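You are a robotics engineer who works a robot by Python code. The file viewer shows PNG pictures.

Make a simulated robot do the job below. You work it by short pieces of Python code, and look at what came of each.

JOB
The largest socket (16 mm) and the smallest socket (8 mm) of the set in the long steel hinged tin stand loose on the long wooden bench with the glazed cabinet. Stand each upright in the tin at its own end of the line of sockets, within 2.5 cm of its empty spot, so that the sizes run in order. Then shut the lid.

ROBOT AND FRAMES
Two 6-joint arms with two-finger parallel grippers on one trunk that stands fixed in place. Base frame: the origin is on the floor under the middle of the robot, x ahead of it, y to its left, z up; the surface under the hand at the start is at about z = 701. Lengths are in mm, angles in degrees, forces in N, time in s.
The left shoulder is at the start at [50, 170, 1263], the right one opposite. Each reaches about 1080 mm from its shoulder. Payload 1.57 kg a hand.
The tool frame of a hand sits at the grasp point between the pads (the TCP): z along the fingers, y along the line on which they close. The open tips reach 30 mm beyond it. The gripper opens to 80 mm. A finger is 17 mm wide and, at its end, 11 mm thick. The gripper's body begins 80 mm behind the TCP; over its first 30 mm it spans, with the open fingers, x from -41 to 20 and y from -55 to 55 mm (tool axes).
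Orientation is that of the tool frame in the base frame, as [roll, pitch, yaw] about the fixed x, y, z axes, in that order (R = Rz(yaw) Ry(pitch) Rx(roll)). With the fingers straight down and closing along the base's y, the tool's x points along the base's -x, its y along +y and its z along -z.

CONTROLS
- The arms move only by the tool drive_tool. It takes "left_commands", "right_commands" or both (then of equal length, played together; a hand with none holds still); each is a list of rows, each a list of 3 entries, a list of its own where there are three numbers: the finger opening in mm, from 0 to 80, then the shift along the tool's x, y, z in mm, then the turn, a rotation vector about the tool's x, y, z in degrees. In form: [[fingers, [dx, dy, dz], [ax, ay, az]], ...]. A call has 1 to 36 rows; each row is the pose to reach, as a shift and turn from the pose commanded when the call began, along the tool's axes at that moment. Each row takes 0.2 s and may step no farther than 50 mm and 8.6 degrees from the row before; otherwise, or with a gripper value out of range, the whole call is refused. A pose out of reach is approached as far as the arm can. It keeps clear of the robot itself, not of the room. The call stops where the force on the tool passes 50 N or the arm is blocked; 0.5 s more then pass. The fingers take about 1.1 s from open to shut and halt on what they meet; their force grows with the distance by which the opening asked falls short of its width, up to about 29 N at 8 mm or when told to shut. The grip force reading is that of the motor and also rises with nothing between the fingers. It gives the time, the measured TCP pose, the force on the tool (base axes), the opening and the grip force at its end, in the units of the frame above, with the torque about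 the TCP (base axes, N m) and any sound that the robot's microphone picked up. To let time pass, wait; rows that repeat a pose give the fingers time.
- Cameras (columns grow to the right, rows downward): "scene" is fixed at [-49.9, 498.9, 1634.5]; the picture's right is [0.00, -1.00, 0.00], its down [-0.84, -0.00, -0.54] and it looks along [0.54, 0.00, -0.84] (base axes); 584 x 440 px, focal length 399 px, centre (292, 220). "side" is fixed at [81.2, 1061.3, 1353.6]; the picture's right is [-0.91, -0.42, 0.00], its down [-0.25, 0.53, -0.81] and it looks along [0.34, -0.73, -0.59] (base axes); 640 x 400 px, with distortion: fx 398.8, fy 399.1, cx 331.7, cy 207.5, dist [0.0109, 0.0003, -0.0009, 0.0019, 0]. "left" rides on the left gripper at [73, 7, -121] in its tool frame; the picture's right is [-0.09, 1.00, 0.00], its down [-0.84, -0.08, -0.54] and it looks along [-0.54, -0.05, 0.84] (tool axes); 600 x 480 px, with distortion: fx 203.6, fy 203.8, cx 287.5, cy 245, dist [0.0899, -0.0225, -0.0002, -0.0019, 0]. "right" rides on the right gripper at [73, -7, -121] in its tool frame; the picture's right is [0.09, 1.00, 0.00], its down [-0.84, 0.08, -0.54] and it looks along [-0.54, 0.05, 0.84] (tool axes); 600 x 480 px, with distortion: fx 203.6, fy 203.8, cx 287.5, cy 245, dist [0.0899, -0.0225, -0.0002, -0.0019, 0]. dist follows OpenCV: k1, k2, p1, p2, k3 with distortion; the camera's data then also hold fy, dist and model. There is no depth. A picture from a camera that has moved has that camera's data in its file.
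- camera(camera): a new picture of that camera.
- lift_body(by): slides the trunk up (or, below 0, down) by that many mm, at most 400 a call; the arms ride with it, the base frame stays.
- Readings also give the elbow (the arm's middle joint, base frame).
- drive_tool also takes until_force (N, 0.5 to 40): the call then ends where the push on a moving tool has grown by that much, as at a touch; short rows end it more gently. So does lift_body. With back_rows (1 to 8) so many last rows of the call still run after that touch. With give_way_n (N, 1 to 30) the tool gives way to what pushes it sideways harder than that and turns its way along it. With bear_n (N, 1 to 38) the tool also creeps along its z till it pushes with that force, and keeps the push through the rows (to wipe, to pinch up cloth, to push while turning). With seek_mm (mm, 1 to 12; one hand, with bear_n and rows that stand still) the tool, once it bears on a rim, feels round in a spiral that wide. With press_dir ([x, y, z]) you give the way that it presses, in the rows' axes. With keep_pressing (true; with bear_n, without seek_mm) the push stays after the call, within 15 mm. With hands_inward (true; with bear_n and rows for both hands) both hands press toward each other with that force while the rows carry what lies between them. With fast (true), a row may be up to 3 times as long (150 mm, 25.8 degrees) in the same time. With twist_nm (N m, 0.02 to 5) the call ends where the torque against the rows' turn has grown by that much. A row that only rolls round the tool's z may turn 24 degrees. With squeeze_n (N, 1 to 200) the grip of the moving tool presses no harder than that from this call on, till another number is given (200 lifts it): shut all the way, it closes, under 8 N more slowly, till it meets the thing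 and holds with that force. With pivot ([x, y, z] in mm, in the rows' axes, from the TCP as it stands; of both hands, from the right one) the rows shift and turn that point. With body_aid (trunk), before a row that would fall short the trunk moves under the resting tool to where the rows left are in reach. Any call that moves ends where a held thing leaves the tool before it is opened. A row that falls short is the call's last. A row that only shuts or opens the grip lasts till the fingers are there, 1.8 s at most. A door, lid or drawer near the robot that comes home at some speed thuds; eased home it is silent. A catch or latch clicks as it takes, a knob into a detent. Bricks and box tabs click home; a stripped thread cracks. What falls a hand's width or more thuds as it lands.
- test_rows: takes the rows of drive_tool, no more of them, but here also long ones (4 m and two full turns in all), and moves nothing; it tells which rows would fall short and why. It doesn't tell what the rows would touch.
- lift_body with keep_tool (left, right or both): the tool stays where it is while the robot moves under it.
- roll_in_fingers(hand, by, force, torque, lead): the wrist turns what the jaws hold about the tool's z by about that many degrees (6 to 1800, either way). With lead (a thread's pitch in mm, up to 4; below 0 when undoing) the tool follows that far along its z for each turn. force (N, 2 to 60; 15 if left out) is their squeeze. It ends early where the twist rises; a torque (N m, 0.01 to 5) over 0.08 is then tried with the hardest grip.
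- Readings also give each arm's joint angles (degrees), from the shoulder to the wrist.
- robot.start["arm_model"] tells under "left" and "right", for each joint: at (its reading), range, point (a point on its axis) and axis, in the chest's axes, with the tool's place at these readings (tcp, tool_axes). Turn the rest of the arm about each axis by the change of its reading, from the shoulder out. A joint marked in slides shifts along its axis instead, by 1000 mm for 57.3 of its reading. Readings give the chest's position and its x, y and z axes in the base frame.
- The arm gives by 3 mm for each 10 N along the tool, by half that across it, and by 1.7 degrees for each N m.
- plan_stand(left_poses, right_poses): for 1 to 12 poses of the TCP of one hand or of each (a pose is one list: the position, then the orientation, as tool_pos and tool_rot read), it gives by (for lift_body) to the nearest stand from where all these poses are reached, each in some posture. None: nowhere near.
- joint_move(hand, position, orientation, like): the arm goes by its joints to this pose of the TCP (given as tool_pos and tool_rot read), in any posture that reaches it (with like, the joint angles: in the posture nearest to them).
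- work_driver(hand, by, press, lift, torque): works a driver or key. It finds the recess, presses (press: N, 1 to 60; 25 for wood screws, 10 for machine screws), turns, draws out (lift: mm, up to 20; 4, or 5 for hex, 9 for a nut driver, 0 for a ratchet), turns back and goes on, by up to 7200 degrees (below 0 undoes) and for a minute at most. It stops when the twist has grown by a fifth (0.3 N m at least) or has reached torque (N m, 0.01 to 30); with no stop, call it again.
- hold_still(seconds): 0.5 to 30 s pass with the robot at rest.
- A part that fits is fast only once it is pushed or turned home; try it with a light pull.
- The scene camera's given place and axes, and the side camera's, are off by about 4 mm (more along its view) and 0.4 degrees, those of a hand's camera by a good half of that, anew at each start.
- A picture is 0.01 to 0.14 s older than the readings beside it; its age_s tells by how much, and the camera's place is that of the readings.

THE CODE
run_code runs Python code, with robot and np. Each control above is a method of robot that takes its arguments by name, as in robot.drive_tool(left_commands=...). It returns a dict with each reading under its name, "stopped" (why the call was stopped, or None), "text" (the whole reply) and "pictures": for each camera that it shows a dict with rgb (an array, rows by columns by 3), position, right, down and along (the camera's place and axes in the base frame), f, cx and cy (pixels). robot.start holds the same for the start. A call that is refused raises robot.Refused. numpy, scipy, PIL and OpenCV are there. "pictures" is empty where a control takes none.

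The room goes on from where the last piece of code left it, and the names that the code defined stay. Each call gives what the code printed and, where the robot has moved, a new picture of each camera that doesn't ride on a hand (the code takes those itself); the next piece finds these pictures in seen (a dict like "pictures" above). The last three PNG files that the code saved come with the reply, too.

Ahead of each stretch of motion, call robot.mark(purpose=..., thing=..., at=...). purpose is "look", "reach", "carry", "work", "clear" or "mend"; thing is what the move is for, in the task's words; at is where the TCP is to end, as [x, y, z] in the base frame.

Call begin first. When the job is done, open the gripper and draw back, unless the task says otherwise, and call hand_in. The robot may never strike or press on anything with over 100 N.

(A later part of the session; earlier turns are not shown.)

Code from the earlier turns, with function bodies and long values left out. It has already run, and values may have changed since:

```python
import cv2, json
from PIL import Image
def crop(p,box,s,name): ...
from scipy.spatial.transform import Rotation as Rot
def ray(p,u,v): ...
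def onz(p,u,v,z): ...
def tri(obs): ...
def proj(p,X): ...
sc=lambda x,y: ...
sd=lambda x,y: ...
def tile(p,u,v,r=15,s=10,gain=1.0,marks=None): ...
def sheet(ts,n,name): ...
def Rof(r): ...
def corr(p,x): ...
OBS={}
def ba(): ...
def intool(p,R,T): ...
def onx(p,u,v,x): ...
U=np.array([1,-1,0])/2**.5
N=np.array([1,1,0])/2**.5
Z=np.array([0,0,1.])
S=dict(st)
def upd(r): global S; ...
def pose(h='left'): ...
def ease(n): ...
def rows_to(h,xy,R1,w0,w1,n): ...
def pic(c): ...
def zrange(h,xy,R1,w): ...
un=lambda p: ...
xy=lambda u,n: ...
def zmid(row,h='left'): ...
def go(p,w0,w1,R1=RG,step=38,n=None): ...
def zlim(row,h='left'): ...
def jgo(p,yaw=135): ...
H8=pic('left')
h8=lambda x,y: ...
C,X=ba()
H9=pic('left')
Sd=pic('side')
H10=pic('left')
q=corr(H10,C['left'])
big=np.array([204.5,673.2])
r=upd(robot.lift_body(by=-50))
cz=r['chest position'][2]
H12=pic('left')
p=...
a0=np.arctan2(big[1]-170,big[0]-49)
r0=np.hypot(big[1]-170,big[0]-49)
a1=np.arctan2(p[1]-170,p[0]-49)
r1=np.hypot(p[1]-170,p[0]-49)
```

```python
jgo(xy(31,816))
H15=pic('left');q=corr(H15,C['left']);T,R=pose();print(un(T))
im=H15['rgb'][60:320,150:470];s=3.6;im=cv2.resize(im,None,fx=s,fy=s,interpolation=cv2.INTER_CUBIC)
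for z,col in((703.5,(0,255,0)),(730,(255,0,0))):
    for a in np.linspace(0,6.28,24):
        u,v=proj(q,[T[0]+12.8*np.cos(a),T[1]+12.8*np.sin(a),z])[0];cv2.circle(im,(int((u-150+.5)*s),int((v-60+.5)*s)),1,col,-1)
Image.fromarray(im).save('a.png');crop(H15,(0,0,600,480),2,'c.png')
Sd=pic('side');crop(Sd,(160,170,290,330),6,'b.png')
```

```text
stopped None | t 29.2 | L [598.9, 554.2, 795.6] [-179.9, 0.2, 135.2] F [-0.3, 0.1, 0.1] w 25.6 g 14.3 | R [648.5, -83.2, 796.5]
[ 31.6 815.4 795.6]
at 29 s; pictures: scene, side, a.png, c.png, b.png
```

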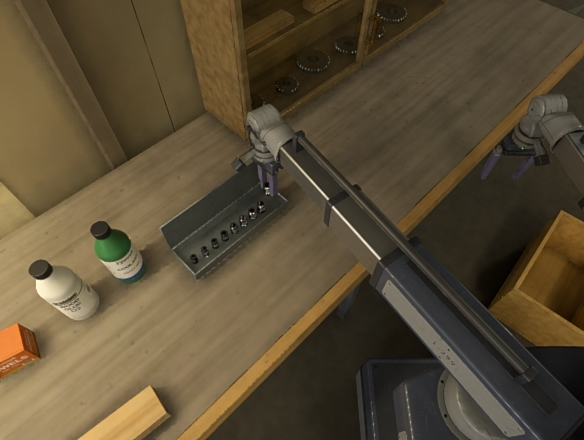

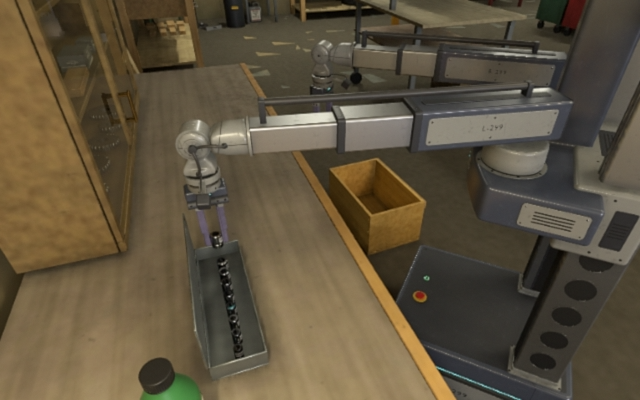

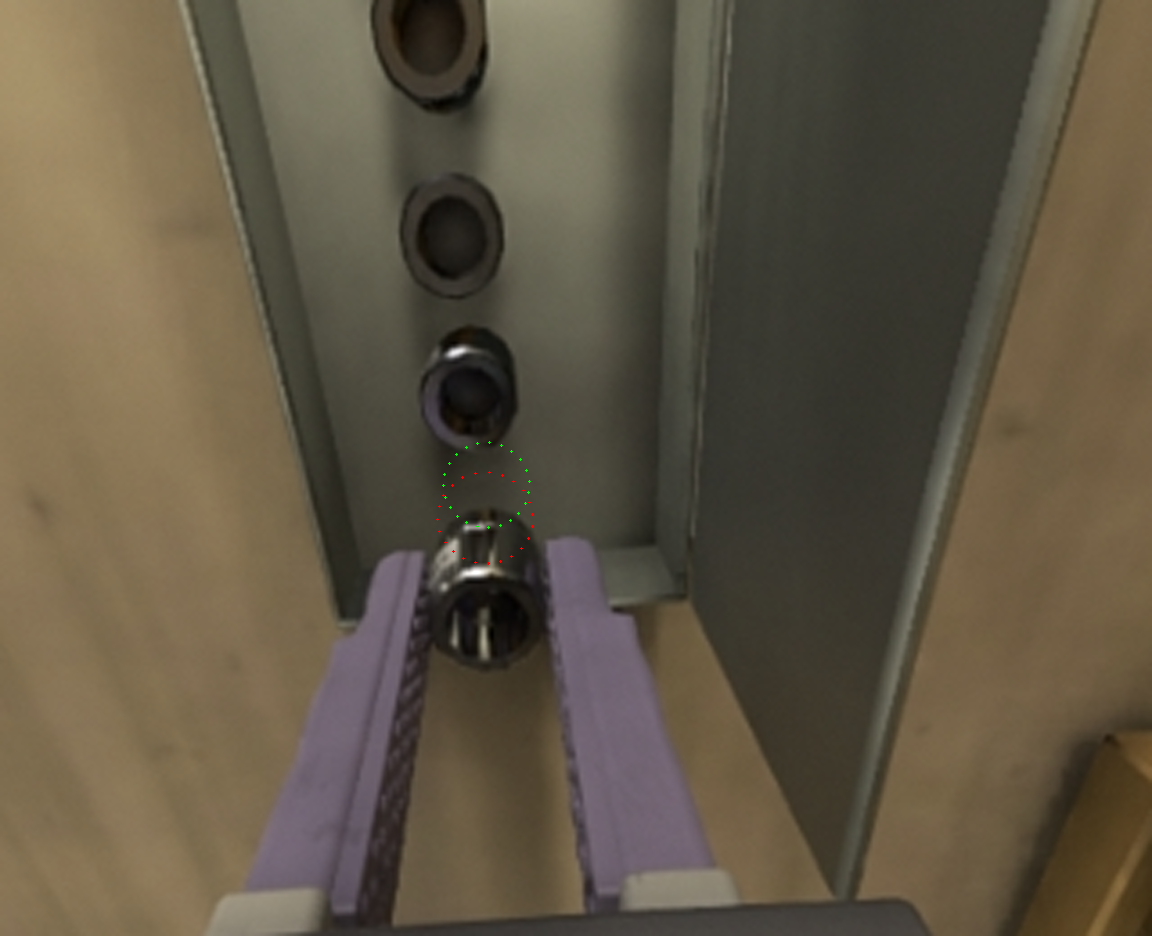

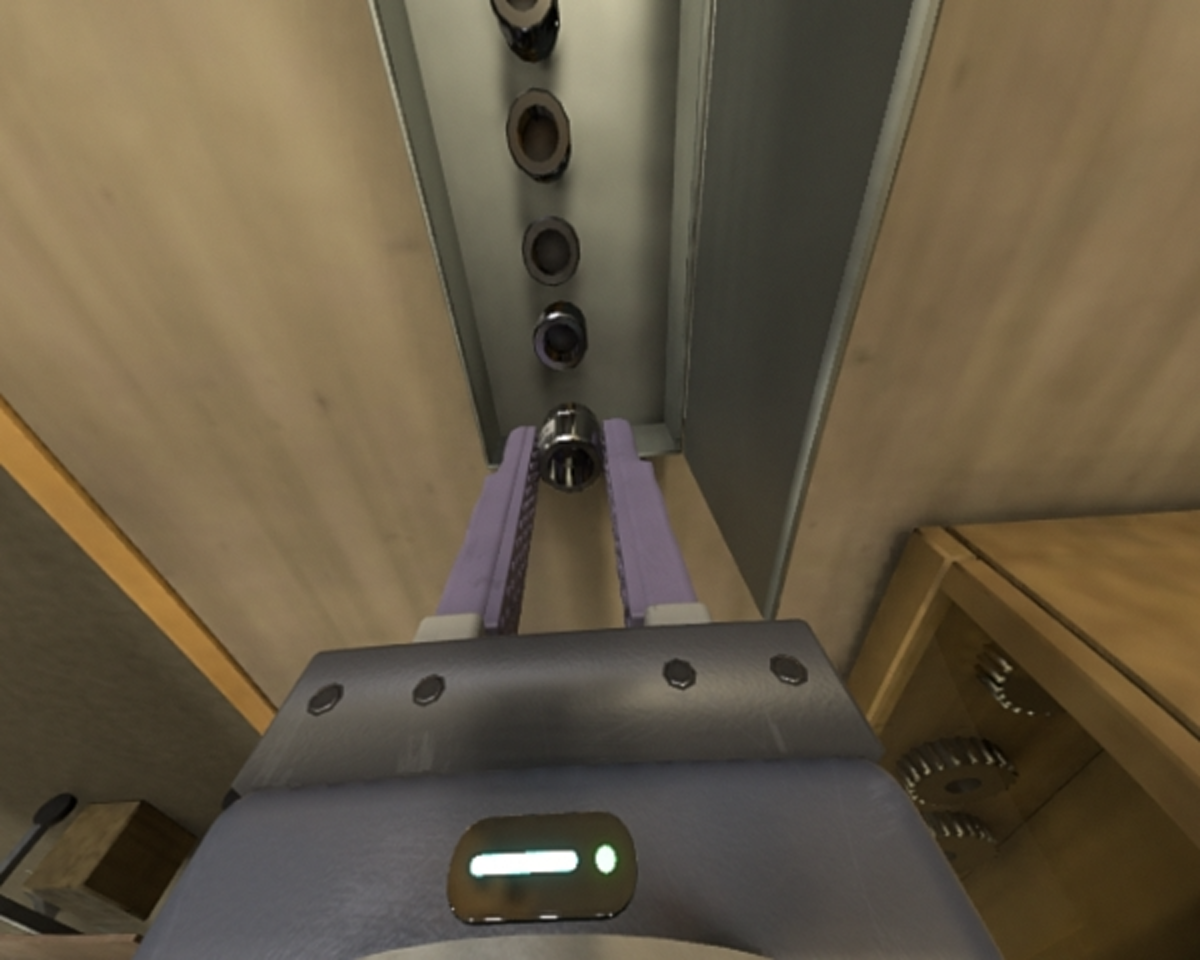

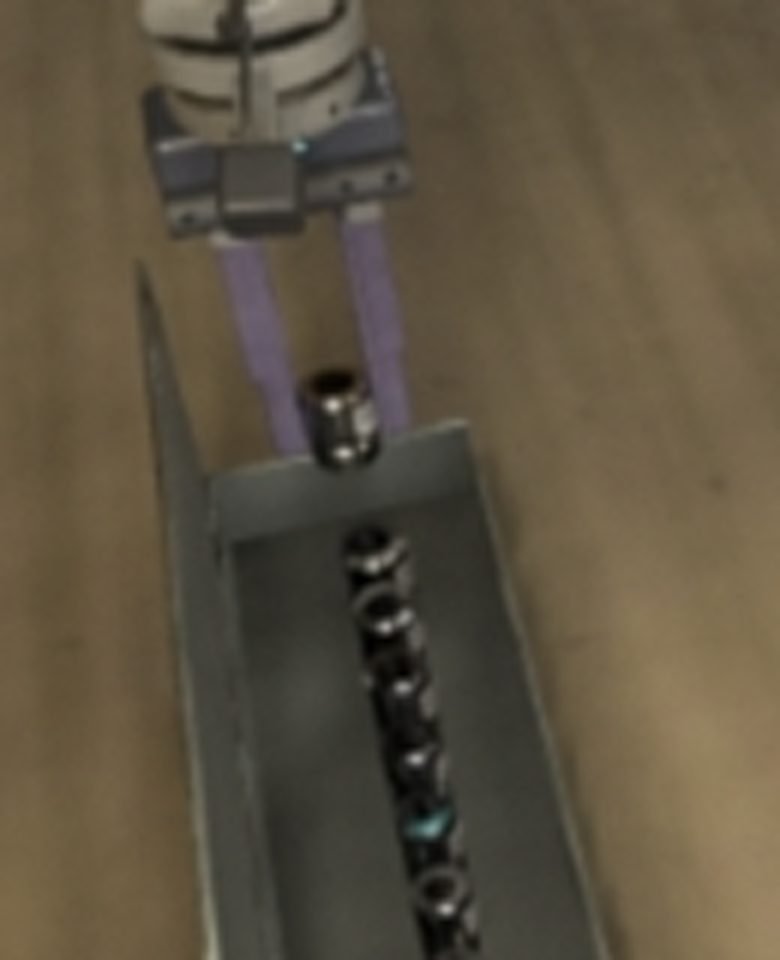

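```python
r=upd(robot.lift_body(by=-54,until_force=3));print(r['chest position'],r['left_wrist_torque'])
H16=pic('left');crop(H16,(150,60,520,330),3,'a.png')
Sd=pic('side');crop(Sd,(160,170,290,330),6,'b.png')
h15=lambda x,y:(150+(x+.5)/3.6-.5,60+(y+.5)/3.6-.5)
for x,y in[(428,28),(451,235),(467,398)]: print(un(onz(q,*h15(x,y),729)))
for x,y in[(338,627),(690,600)]: print(un(onz(q,*h15(x,y),733)))
```

```text
stopped the force on the tool changed by as much as was asked; the commanded pose is now the measured one | t 33.3 | L [600.8, 554.0, 744.0] [-179.9, 0.2, 135.2] F [0.3, 0.8, -1.2] w 25.6 g 14.5 | R [648.9, -83.6, 744.4]
[0.5, 0.5, 965.0] [-0.01, -0.03, -0.02]
[-65.2 814.3 729. ]
[-32.6 814.4 729. ]
[  0.7 814.  729. ]
[ 59.  770.2 733. ]
[ 59.5 870.6 733. ]
at 33 s; pictures: scene, side, a.png, b.png
```

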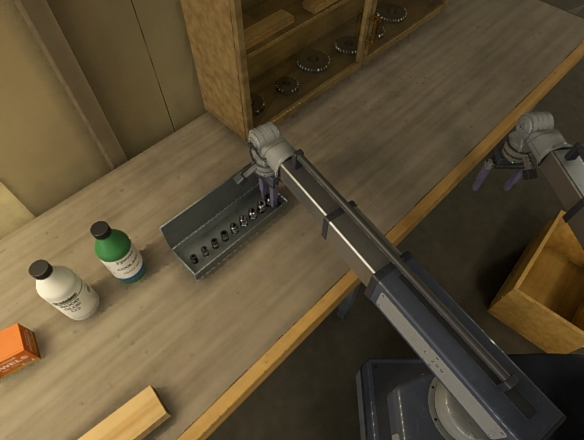

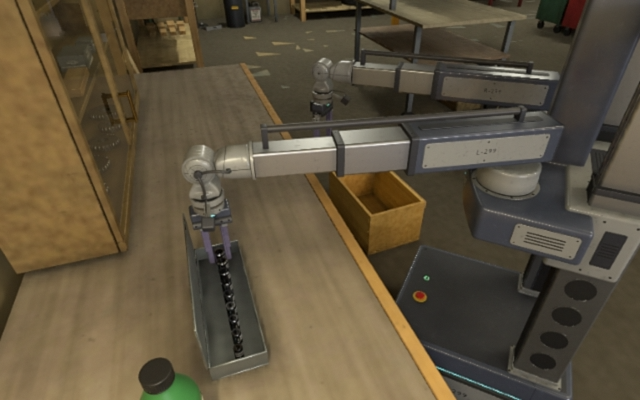

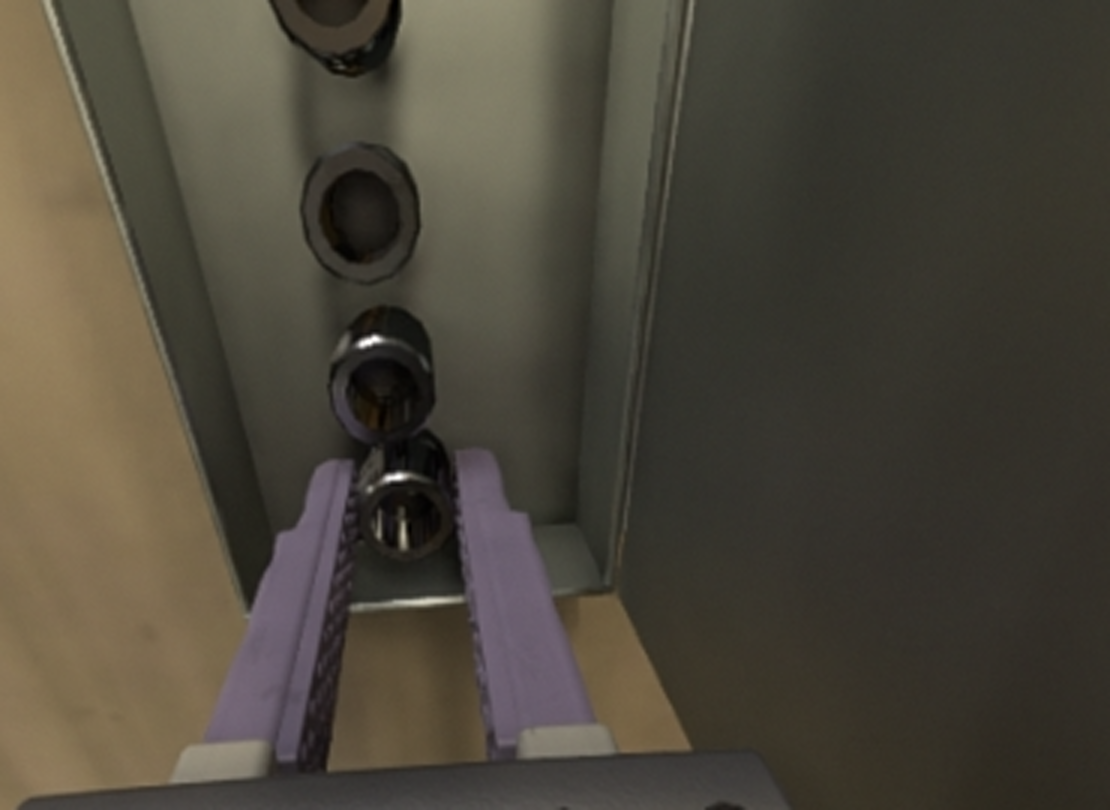

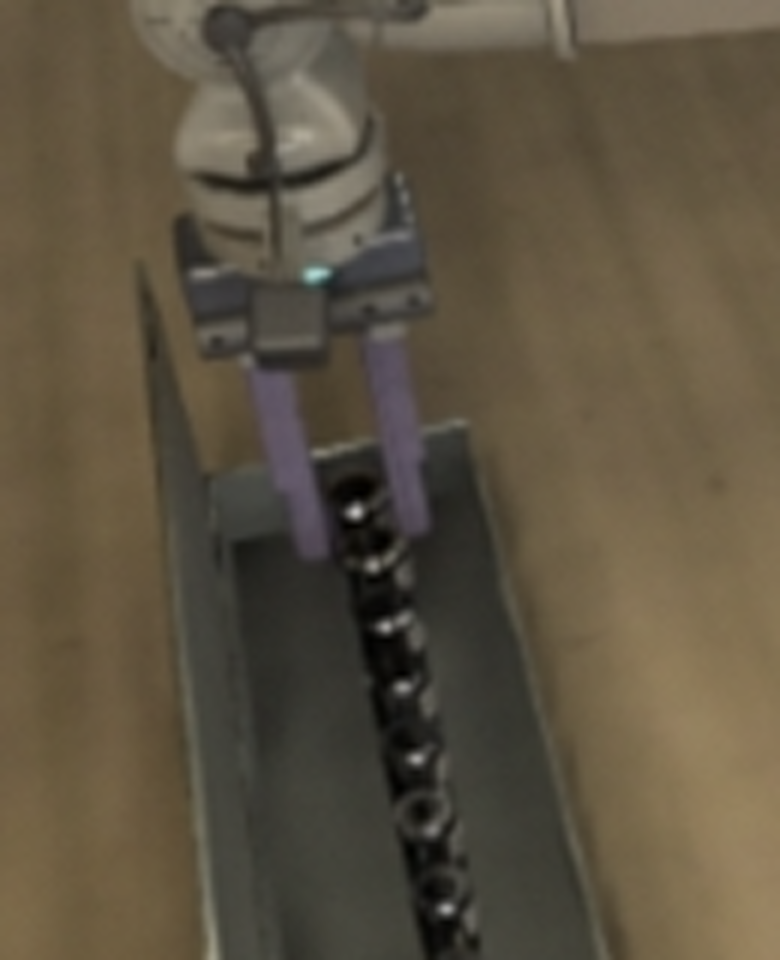

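```python
robot.mark(purpose='clear',thing='largest socket (16 mm)',at=[600,554,789])
upd(robot.drive_tool(left_commands=[[40,[0,0,0],[0,0,0]]]))
r=upd(robot.lift_body(by=45));print(r['chest position'],r['left_joint angles'])
H17=pic('left');crop(H17,(150,30,500,330),3,'a.png')
W=40.
def axes(phi):
    f=np.radians(phi);z=np.sin(f)*N-np.cos(f)*Z;y=np.cos(f)*N+np.sin(f)*Z
    return np.stack([-U,y,z],1)
def tcp_of(u,An,phi,zw):
    f=np.radians(phi);Az=zw-250*np.cos(f)-W/2*np.sin(f);Rm=axes(phi)
    return u*U+An*N+Az*Z+Rm@np.array([0,W/2,-30]),Rm
def fingers(Tp,Rm):
    out=[]
    for sg in(-1,1):
        pl=[(W/2,30),(W/2+11,30),(W/2+11,3),(W/2+15,3),(W/2+15,-80),(W/2,-80)]
        out.append(np.array([un(Tp+Rm@np.array([0,sg*y,z]))[1:] for y,z in pl],np.float32))
    return out
def clear(Tp,Rm,pts):
    return min(-cv2.pointPolygonTest(f,(float(a),float(b)),True) for f in fingers(Tp,Rm) for a,b in pts)
lidpts=[(n,z) for n in(869.5,872.5) for z in np.arange(735,839,1.5)]
def mkrows(poses,w=40):
    T,R=pose();return [[w,(R.T@(Tp-T)).tolist(),Rot.from_matrix(R.T@Rm).as_rotvec(degrees=True).tolist()] for Tp,Rm in poses]
def wlim(row):
    up=pose()[1].T@Z
    ok=lambda d:'every row' in robot.test_rows(left_commands=[[row[0],(np.array(row[1])+up*d).tolist(),row[2]]])['text']
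    c=[d for d in(0,2,-2,4,-4,6,-6) if ok(d)][0];out=[]
    for sg in(-1,1):
        a,b=c,c+sg*12
        for i in range(7):
            m=(a+b)/2
            if ok(m):a=m
            else:b=m
        out.append(round(a,2))
    return out
sm3=lambda x:(lambda y:y*y*(3-2*y))(np.clip(x,0,1))
T,R=pose();u0,n0,z0=un(T);zw=z0+220
n=15;ap=[]
for s in np.arange(1,n+1)/n:
    ap.append(tcp_of(u0+(-86-u0)*sm3(s),n0-20+(863-(n0-20))*sm3((s-.33)/.67),50*sm3(s/.72),zw))
L=mkrows(ap)
for (Tp,Rm),row in zip(ap,L): print(un(Tp),np.round(row[2],1),round(clear(Tp,Rm,lidpts),1),wlim(row))
```

```text
stopped None | t 34.1 | L [600.5, 554.0, 744.3] [-179.9, 0.2, 135.2] F [0.0, -0.5, -0.1] w 39.4 g 0.0 | R [648.8, -83.7, 744.6]
{'left_mean force': [-0.13, -0.23, -0.39], 'right_mean force': [0.07, -0.18, -0.08], "left joints allow a turn about the tool's z of": [90.0, -250.0]}
stopped None | t 35.3 | L [599.9, 555.2, 789.1] [-179.9, 0.2, 135.2] F [0.9, -1.1, 0.1] w 39.4 g 0.0 | R [649.2, -85.0, 789.7]
[0.9, 0.5, 1009.0] [35.0, 0.0, 7.2, 8.3, 0.1, -90.1, -79.9]
[ 30.1 816.1 789.1] [-1.3  0.2  0.2] 18.3 [-3.09, 2.62]
[ 25.9 814.4 789.8] [-4.6  0.2  0.2] 20.0 [-2.62, 2.34]
[ 19.4 811.6 792.1] [-9.5  0.2  0.2] 22.4 [-2.72, 2.25]
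[ 11.  808.  797.1] [-15.6   0.2   0.2] 23.6 [-3.0, 0.56]
Traceback (most recent call last):
  File "code19", line 42, in <module>
    for (Tp,Rm),row in zip(ap,L): print(un(Tp),np.round(row[2],1),round(clear(Tp,Rm,lidpts),1),wlim(row))
                                                                                               ~~~~^^^^^
  File "code19", line 27, in wlim
    c=[d for d in(0,2,-2,4,-4,6,-6) if ok(d)][0];out=[]
      ~~~~~~~~~~~~~~~~~~~~~~~~~~~~~~~~~~~~~~~^^^
IndexError: list index out of range
at 35 s; pictures: scene, side, a.png
```

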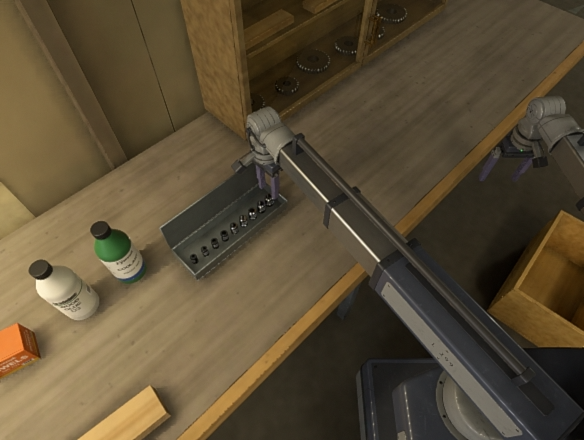

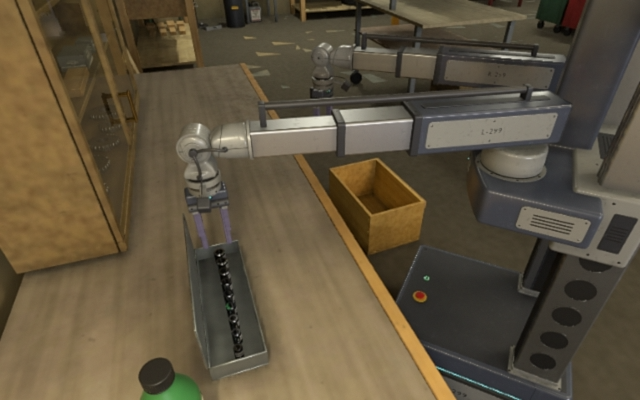

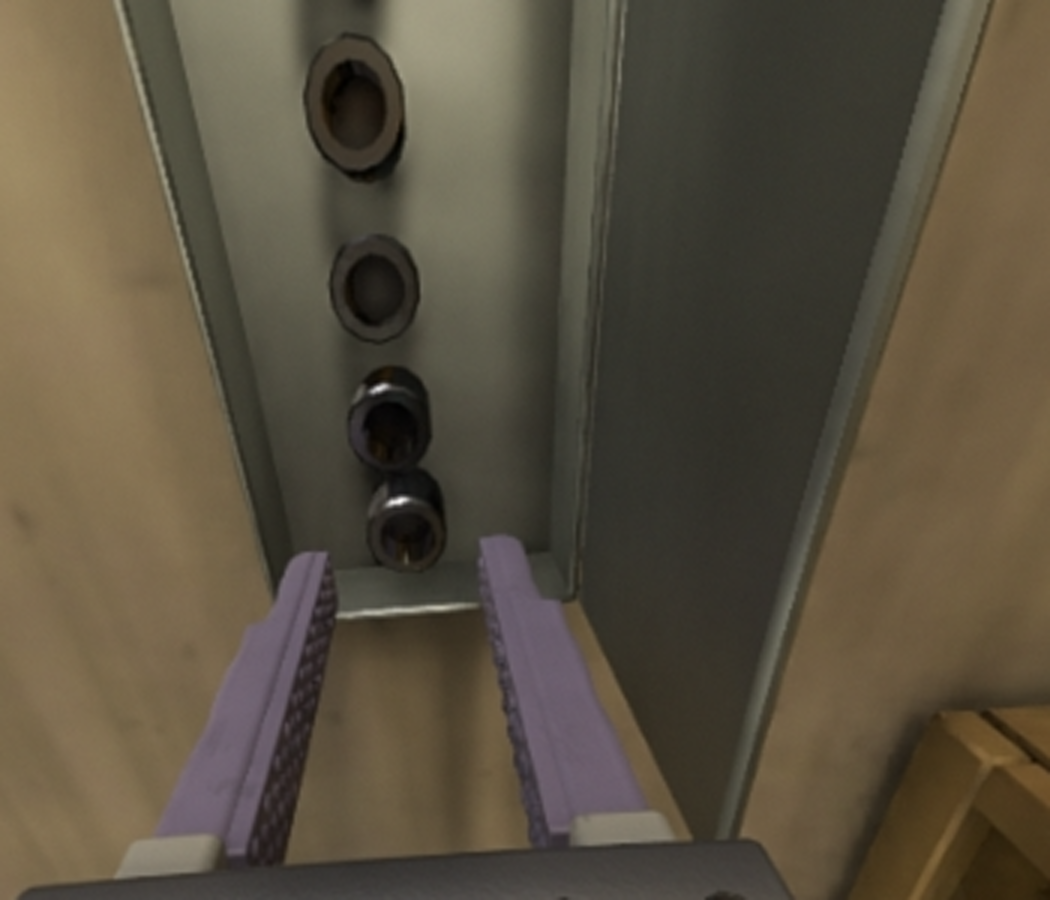

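```python
def wlim(L,i):
    up=pose()[1].T@Z;row=L[i]
    ok=lambda d:'every row' in robot.test_rows(left_commands=L[:i]+[[row[0],(np.array(row[1])+up*d).tolist(),row[2]]])['text']
    c=[d for d in(0,2,-2,4,-4,6,-6) if ok(d)][0];out=[]
    for sg in(-1,1):
        a,b=c,c+sg*12
        for j in range(6):
            m=(a+b)/2
            if ok(m):a=m
            else:b=m
        out.append(round(a,2))
    return out
print(robot.test_rows(left_commands=L)['text'])
for i,((Tp,Rm),row) in enumerate(zip(ap,L)): print(un(Tp),np.round(row[2],1),round(clear(Tp,Rm,lidpts),1),wlim(L,i))
q=corr(H17,C['left'])
for x,y in[(945,5),(990,5),(720,835),(745,835)]: print(un(onz(q,150+(x+.5)/3-.5,30+(y+.5)/3-.5,837.2)))
# lid corner from the two hand views near it
print(un(tri([(corr(p,C[p['cam']]),u,v) for p,u,v in OBS['lid near']])[0]))
q=corr(H10,C['left'])
for x,y in[(970,478),(1005,470),(700,202),(715,198),(180,248),(696,200)]:
    o,d=ray(q,190+(x+.5)/4.5-.5,130+(y+.5)/4.5-.5);print(un(o+d*(-260.2-o@U)/(d@U)))
```

```text
every row is in reach
[ 30.1 816.1 789.1] [-1.3  0.2  0.2] 18.3 [-3.0, 2.62]
[ 25.9 814.4 789.8] [-4.6  0.2  0.2] 20.0 [-2.81, 2.25]
[ 19.4 811.6 792.1] [-9.5  0.2  0.2] 22.4 [-2.62, 2.62]
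[ 11.  808.  797.1] [-15.6   0.2   0.2] 23.6 [-2.44, 2.62]
[  1.1 803.9 805.4] [-22.3   0.2   0.2] 25.5 [-2.06, 3.19]
[ -9.8 801.7 817. ] [-29.2   0.1   0.2] 26.2 [-2.06, 3.38]
[-21.3 802.6 830.6] [-35.9   0.1   0.3] 24.2 [-2.44, 3.38]
[-33.1 806.4 844.7] [-41.8   0.1   0.3] 20.5 [-2.81, 3.19]
[-44.6 812.5 857.1] [-46.4   0.1   0.3] 24.1 [-2.62, 3.56]
[-55.5 820.5 865.4] [-49.3   0.1   0.3] 26.1 [-3.0, 3.38]
[-65.4 829.8 867.7] [-50.1   0.1   0.3] 25.5 [-3.0, 3.38]
[-73.8 838.7 867.7] [-50.1   0.1   0.3] 20.7 [-3.19, 3.19]
[-80.3 846.1 867.7] [-50.1   0.1   0.3] 13.3 [-3.56, 2.81]
[-84.5 851.  867.7] [-50.1   0.1   0.3] 8.4 [-3.94, 2.44]
[-86.  852.9 867.7] [-50.1   0.1   0.3] 6.5 [-3.75, 2.62]
[-52.8 869.3 837.2]
[-52.5 872.9 837.2]
[ 47.  869.9 837.2]
[ 47.2 874.  837.2]
[-261.4  870.7  838. ]
[-260.2  869.   838.4]
[-260.2  872.4  837.5]
[-260.2  868.7  737.2]
[-260.2  871.8  735.7]
[-260.2  771.2  735.7]
[-260.2  868.3  735.6]
at 35 s; pictures: scene, side
```

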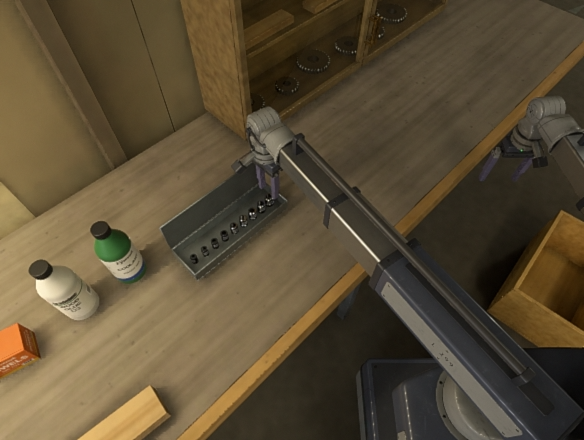

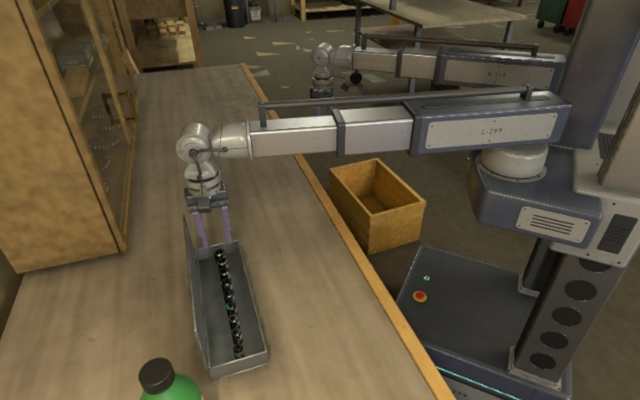

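```python
Te=ap[-1][0]
robot.mark(purpose='reach',thing='lid of the tin',at=[Te[0],Te[1],Te[2]-37])
r=upd(robot.drive_tool(left_commands=L));print(r['chest position'],r['left_joint angles'])
T,R=pose();print(un(T));print(fingers(T,R))
H18=pic('left');crop(H18,(120,60,480,340),3,'a.png')
Sd=pic('side');crop(Sd,(150,170,330,390),5,'b.png')
for dz in(30,34,37,40): print(dz,[round(min(-cv2.pointPolygonTest(f,(float(a),float(b)),True) for a,b in lidpts),1) for f in fingers(T-dz*Z,R)])
```

```text
stopped None | t 38.7 | L [542.3, 664.9, 867.1] [130.0, -0.1, 134.9] F [0.2, 1.4, 0.5] w 39.4 g 0.2 | R [649.1, -84.6, 789.9]
{"left joints allow a turn about the tool's z of": [80.0, -260.0]}
[0.7, 0.5, 1009.0] [45.2, 0.0, 3.2, 4.2, 0.3, -39.8, -90.5]
[-86.7 853.6 867.1]
[array([[863.7, 832.5],
       [856.7, 824.1],
       [836. , 841.4],
       [833.4, 838.4],
       [769.8, 891.7],
       [779.5, 903.2]], dtype=float32), array([[889.5, 863.1],
       [896.5, 871.6],
       [875.8, 888.9],
       [878.4, 892. ],
       [814.8, 945.3],
       [805.2, 933.8]], dtype=float32)]
30 [5.8, 6.8]
34 [5.8, 3.7]
37 [5.8, 1.4]
40 [5.8, -0.9]
at 39 s; pictures: scene, side, a.png, b.png
```

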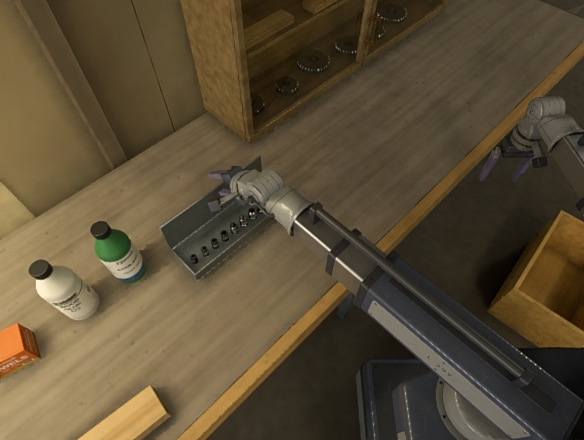

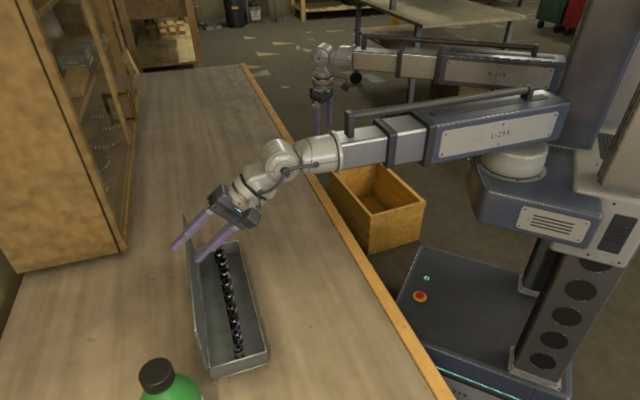

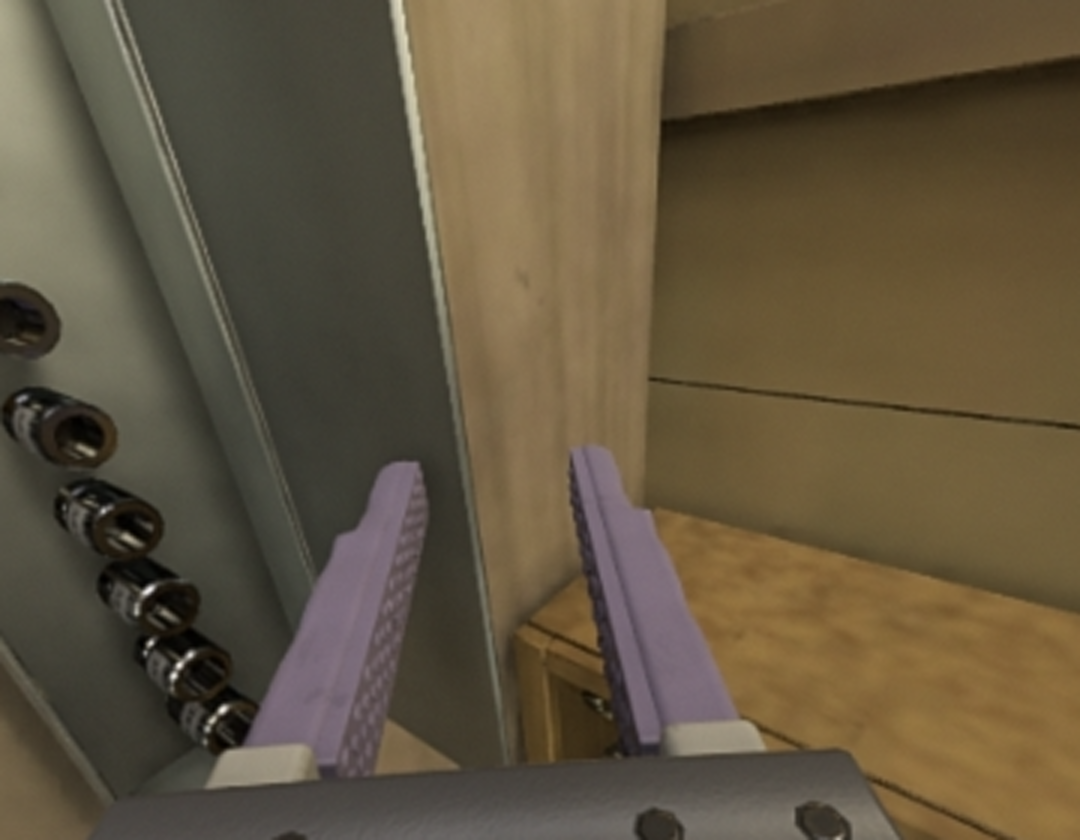

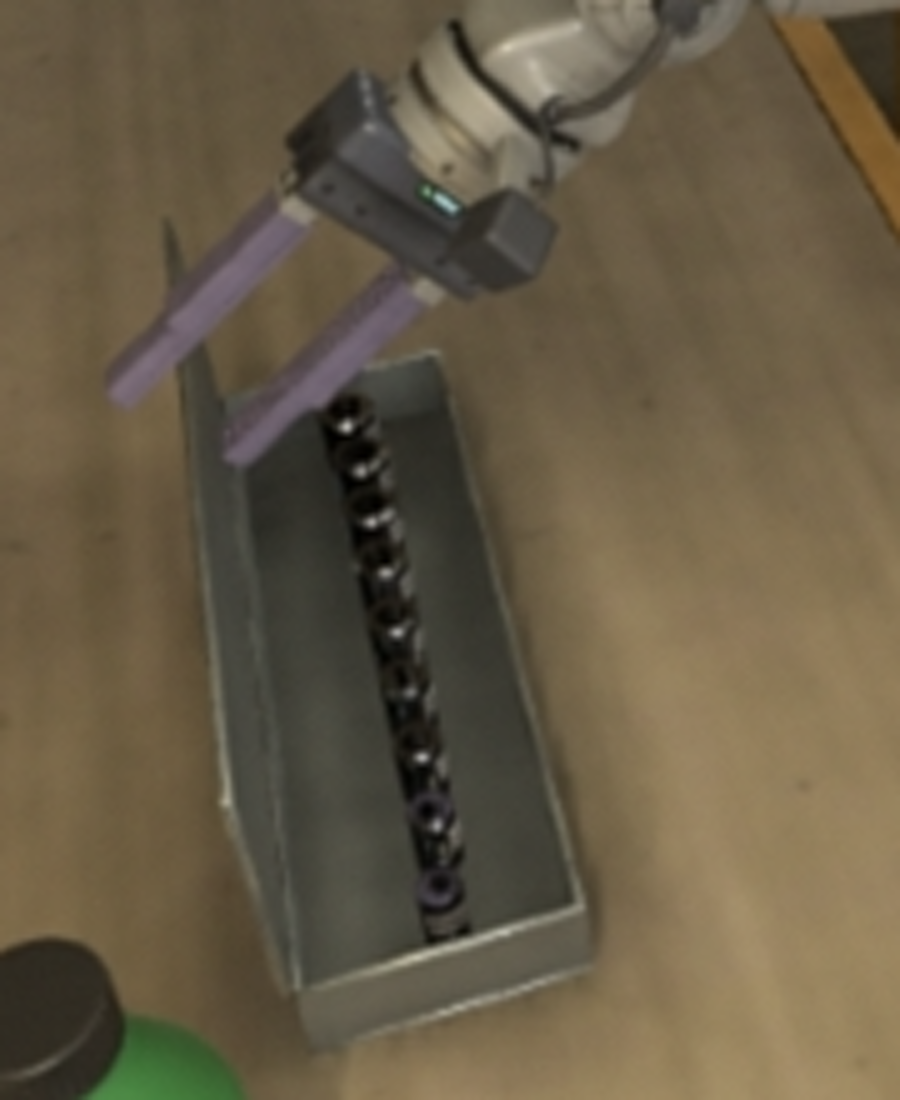

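```python
q=corr(H18,C['left']);zs=[]
for x,y in[(398,5),(443,300),(503,750)]:
    o,d=ray(q,120+(x+.5)/3-.5,60+(y+.5)/3-.5);p_=un(o+d*(871.2-o@N)/(d@N));zs.append(p_[2]);print(p_)
assert abs(np.mean(zs)-837.5)<3
r=upd(robot.lift_body(by=-34));print(r['chest position'])
from scipy.interpolate import PchipInterpolator
from scipy.optimize import brentq
T,R=pose();zw=(T-220*R[:,2])[2];print('zw',zw)
HN,HZ=869.5,735.5
A0=fingers(T,R)[0][0];print(A0)
def lid(th):
    t=np.radians(th);e=np.array([-np.cos(t),np.sin(t)]);m=np.array([np.sin(t),np.cos(t)])
    return [np.array([HN,HZ])+e*r+m*k for r in np.linspace(45,101.5,40) for k in(0,3)]
def play(Tp,Rm):
    f=fingers(Tp,Rm);a=[np.degrees(np.arctan2(g[0][1]-HZ,HN-g[0][0])) for g in f]
    ok=[th for th in np.arange(max(0,np.floor(a[0])),a[1],1.) if clear(Tp,Rm,lid(th))>0]
    return (ok[0],ok[-1]) if ok else None,[round(float(np.hypot(g[0][1]-HZ,HN-g[0][0]))) for g in f]
def phi_of(Az,zw): return brentq(lambda p:zw-250*np.cos(np.radians(p))-20*np.sin(np.radians(p))-Az,6,80)
a0=np.degrees(np.arctan2(A0[1]-HZ,HN-A0[0]));r0=np.hypot(A0[1]-HZ,HN-A0[0])
rho=PchipInterpolator([3,10,20,35,50,70,a0],[92,91,89,83,76,66,r0])
n=20;arc=[]
for s in ease(n):
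    al=a0+(5-a0)*s;An=HN-rho(al)*np.cos(np.radians(al));Az=HZ+rho(al)*np.sin(np.radians(al))
    arc.append(tcp_of(un(T)[0],An,phi_of(Az,zw),zw))
L=mkrows(arc)
rim=[(n_,z) for n_ in(770,772.5) for z in np.arange(705,736,1.5)]
print(robot.test_rows(left_commands=L)['text'])
for i,((Tp,Rm),row) in enumerate(zip(arc,L)): print(un(Tp),round(row[2][0],1),fingers(Tp,Rm)[0][0],play(Tp,Rm),round(clear(Tp,Rm,rim),1),wlim(L,i) if i%3==1 else '')
H19=pic('left');crop(H19,(120,60,480,340),3,'a.png')
```

```text
[-182.9  871.2  839.4]
[-133.6  871.2  840. ]
[ 24.5 871.2 838.5]
stopped None | t 39.8 | L [541.8, 664.5, 833.6] [130.1, -0.2, 134.9] F [-0.1, 1.1, 0.5] w 39.4 g 0.0 | R [648.4, -83.2, 756.2]
[1.2, 0.4, 976.2]
zw 975.306335218758
[863. 799.]
every row is in reach
[-86.8 851.7 833.5] 0.0 [861.8 798.9] ((np.float64(84.0), np.float64(93.0)), [64, 96]) 91.4 
[-86.8 849.2 833.3] 0.1 [859.2 798.7] ((np.float64(81.0), np.float64(91.0)), [64, 95]) 89.6 [-3.38, 3.0]
[-86.8 845.3 833.1] 0.2 [855.2 798.4] ((np.float64(77.0), np.float64(89.0)), [64, 94]) 87.0 
[-86.8 840.  832.6] 0.3 [849.9 797.9] ((np.float64(73.0), np.float64(86.0)), [65, 93]) 83.6 
[-86.8 834.7 831.9] 0.6 [844.4 797.2] ((np.float64(68.0), np.float64(82.0)), [67, 92]) 80.1 [-2.81, 3.56]
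[-86.8 829.  831.5] 0.7 [838.6 796.8] ((np.float64(63.0), np.float64(79.0)), [69, 92]) 76.9 
[-86.8 822.8 831. ] 0.9 [832.4 796.3] ((np.float64(59.0), np.float64(76.0)), [71, 92]) 73.9 
[-86.8 816.6 830.1] 1.2 [826.  795.2] ((np.float64(54.0), np.float64(73.0)), [74, 91]) 69.5 [-3.0, 3.38]
[-86.8 810.7 828.3] 1.8 [819.7 793.4] ((np.float64(50.0), np.float64(69.0)), [76, 91]) 64.0 
[-86.8 805.1 825.7] 2.7 [813.5 790.7] ((np.float64(45.0), np.float64(65.0)), [79, 89]) 58.3 
[-86.8 799.8 822.6] 3.9 [807.6 787.4] ((np.float64(41.0), np.float64(62.0)), [81, 88]) 52.2 [-2.81, 3.56]
[-86.8 795.  818.8] 5.3 [801.8 783.4] ((np.float64(38.0), np.float64(58.0)), [83, 85]) 46.0 
[-86.8 790.6 814.4] 6.9 [796.4 778.8] ((np.float64(34.0), np.float64(54.0)), [85, 83]) 39.6 
[-86.8 786.7 809.3] 8.9 [791.3 773.6] ((np.float64(30.0), np.float64(50.0)), [87, 80]) 33.1 [-3.56, 4.12]
[-86.8 783.8 803.6] 11.2 [786.9 767.7] ((np.float64(26.0), np.float64(45.0)), [89, 77]) 26.5 
[-86.8 782.  797.2] 13.9 [783.5 761.2] ((np.float64(22.0), np.float64(40.0)), [90, 73]) 19.9 
[-86.8 781.4 790.4] 17.1 [780.8 754.3] ((np.float64(18.0), np.float64(34.0)), [91, 68]) 13.4 [-3.56, 3.75]
[-86.8 781.5 785. ] 19.8 [779.3 749. ] ((np.float64(16.0), np.float64(28.0)), [91, 65]) 8.5 
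[-86.8 782.  781.2] 21.8 [778.4 745.3] ((np.float64(14.0), np.float64(24.0)), [92, 63]) 5.3 
[-86.8 782.3 779.3] 22.9 [778.1 743.5] ((np.float64(13.0), np.float64(22.0)), [92, 62]) 3.9 [-3.0, 4.31]
at 40 s; pictures: scene, side, a.png
```

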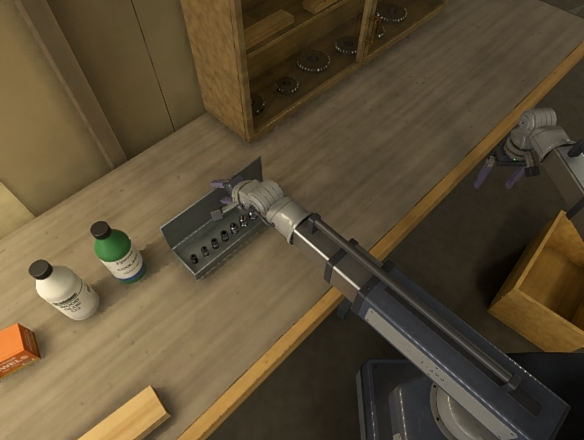

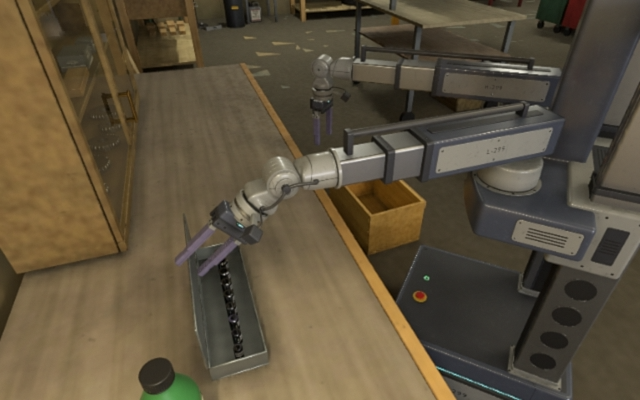

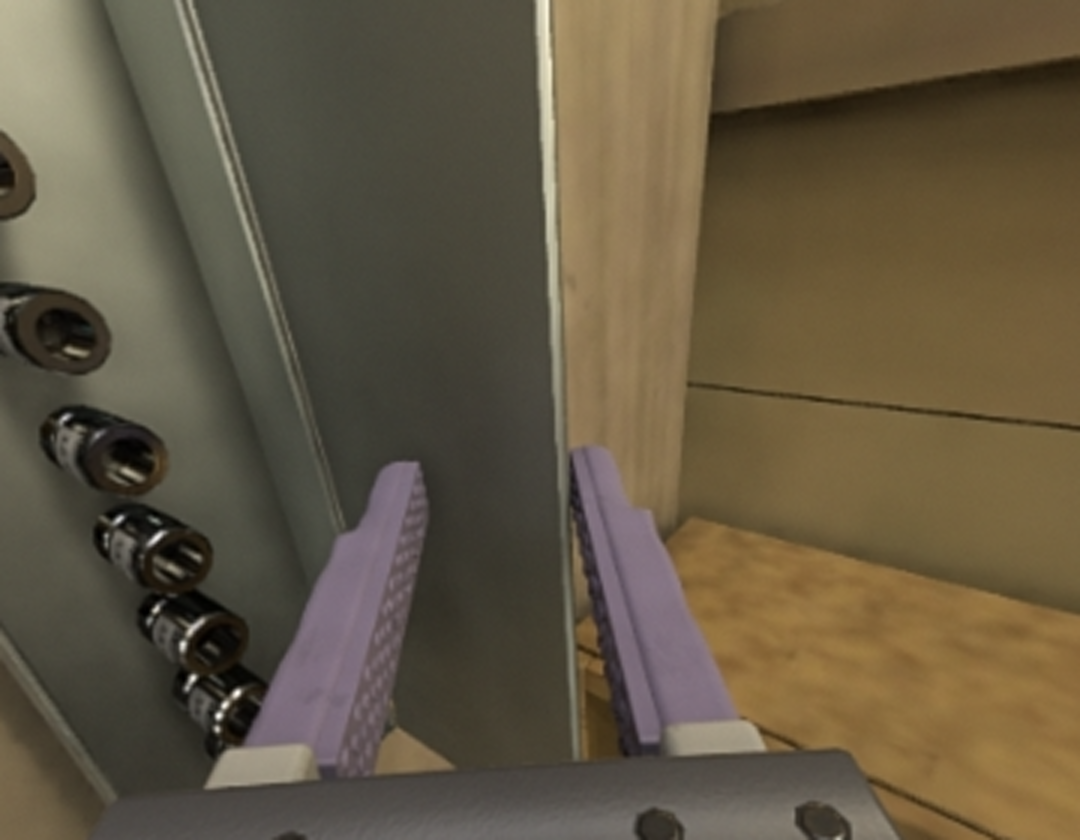

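```python
rho=PchipInterpolator([5,10,20,35,50,70,a0],[96,92.5,89,83,76,66,r0])
als=np.linspace(a0,5,80)
path=np.c_[HN-rho(als)*np.cos(np.radians(als)),HZ+rho(als)*np.sin(np.radians(als))]
path=np.vstack([path,[771,741.3],[767,739.3],[762,738]])
sl=np.r_[0,np.cumsum(np.linalg.norm(np.diff(path,axis=0),axis=1))]
v=np.r_[.4,.7,np.ones(21),.85,.7,.6,.5,.5,.45,.4];ss=np.cumsum(v)/v.sum()*sl[-1]
arc=[]
for s in ss:
    An,Az=np.interp(s,sl,path[:,0]),np.interp(s,sl,path[:,1]);arc.append(tcp_of(un(T)[0],An,phi_of(Az,zw),zw))
L=mkrows(arc)
t=robot.test_rows(left_commands=L)['text'];print(t,min(clear(Tp,Rm,rim) for Tp,Rm in arc),[play(*a)[0] for a in arc[-8:]])
assert 'every row' in t
robot.mark(purpose='work',thing='lid of the tin',at=arc[-1][0].tolist())
r=upd(robot.drive_tool(left_commands=L,until_force=8));print(r['text'])
T,R=pose();print(un(T),[f[0] for f in fingers(T,R)])
H20=pic('left');crop(H20,(0,0,600,480),2,'a.png')
Sd=pic('side');crop(Sd,(150,190,330,400),5,'b.png')
```

```text
every row is in reach 5.204889733266912 [(np.float64(14.0), np.float64(27.0)), (np.float64(11.0), np.float64(23.0)), (np.float64(9.0), np.float64(20.0)), (np.float64(6.0), np.float64(17.0)), (np.float64(2.0), np.float64(15.0)), (np.float64(1.0), np.float64(14.0)), (np.float64(1.0), np.float64(13.0)), (np.float64(1.0), np.float64(12.0))]
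stopped None | t 46.1 | L [483.3, 605.4, 773.5] [156.4, 0.1, 135.0] F [-0.3, 0.0, -0.1] w 39.4 g 0.0 | R [648.4, -83.2, 756.3]
{"left joints allow a turn about the tool's z of": [80.0, -260.0], 'heard': 'thud'}
t: 46.1
left_tool_pos: [483.3, 605.4, 773.5]
left_tool_rot: [156.4, 0.1, 135.0]
left_ft_force: [-0.3, 0.0, -0.1]
left_wrist_torque: [-0.02, -0.01, 0.01]
left_gripper_width: 39.4
left_grip_force: 0.0
left_joint angles: [45.2, 0.0, 3.1, 4.1, 0.2, -66.4, -90.2]
left_elbow: [348.7, 469.3, 976.0]
right_tool_pos: [648.4, -83.2, 756.3]
right_tool_rot: [-180.0, -0.1, 180.0]
right_ft_force: [-0.1, 0.1, 0.2]
right_wrist_torque: [0.02, -0.03, -0.01]
right_gripper_width: 80.2
right_grip_force: 0.1
right_joint angles: [-8.2, 0.0, 5.2, 6.6, 0.0, -90.1, 8.1]
right_elbow: [552.0, -98.1, 976.9]
left joints allow a turn about the tool's z of: [80.0, -260.0]
trunk travel left (down, up): [-481.0, 489.0]
chest position: [1.2, 0.4, 976.2]
chest axes: [[1.0, 0.0, -0.0003], [0.0, 1.0, -0.0006], [0.0003, 0.0006, 1.0]]
heard: thud
[-86.3 769.8 773.5] [array([763.5, 738. ], dtype=float32), array([800.2, 754. ], dtype=float32)]
at 46 s; pictures: scene, side, a.png, b.png
```

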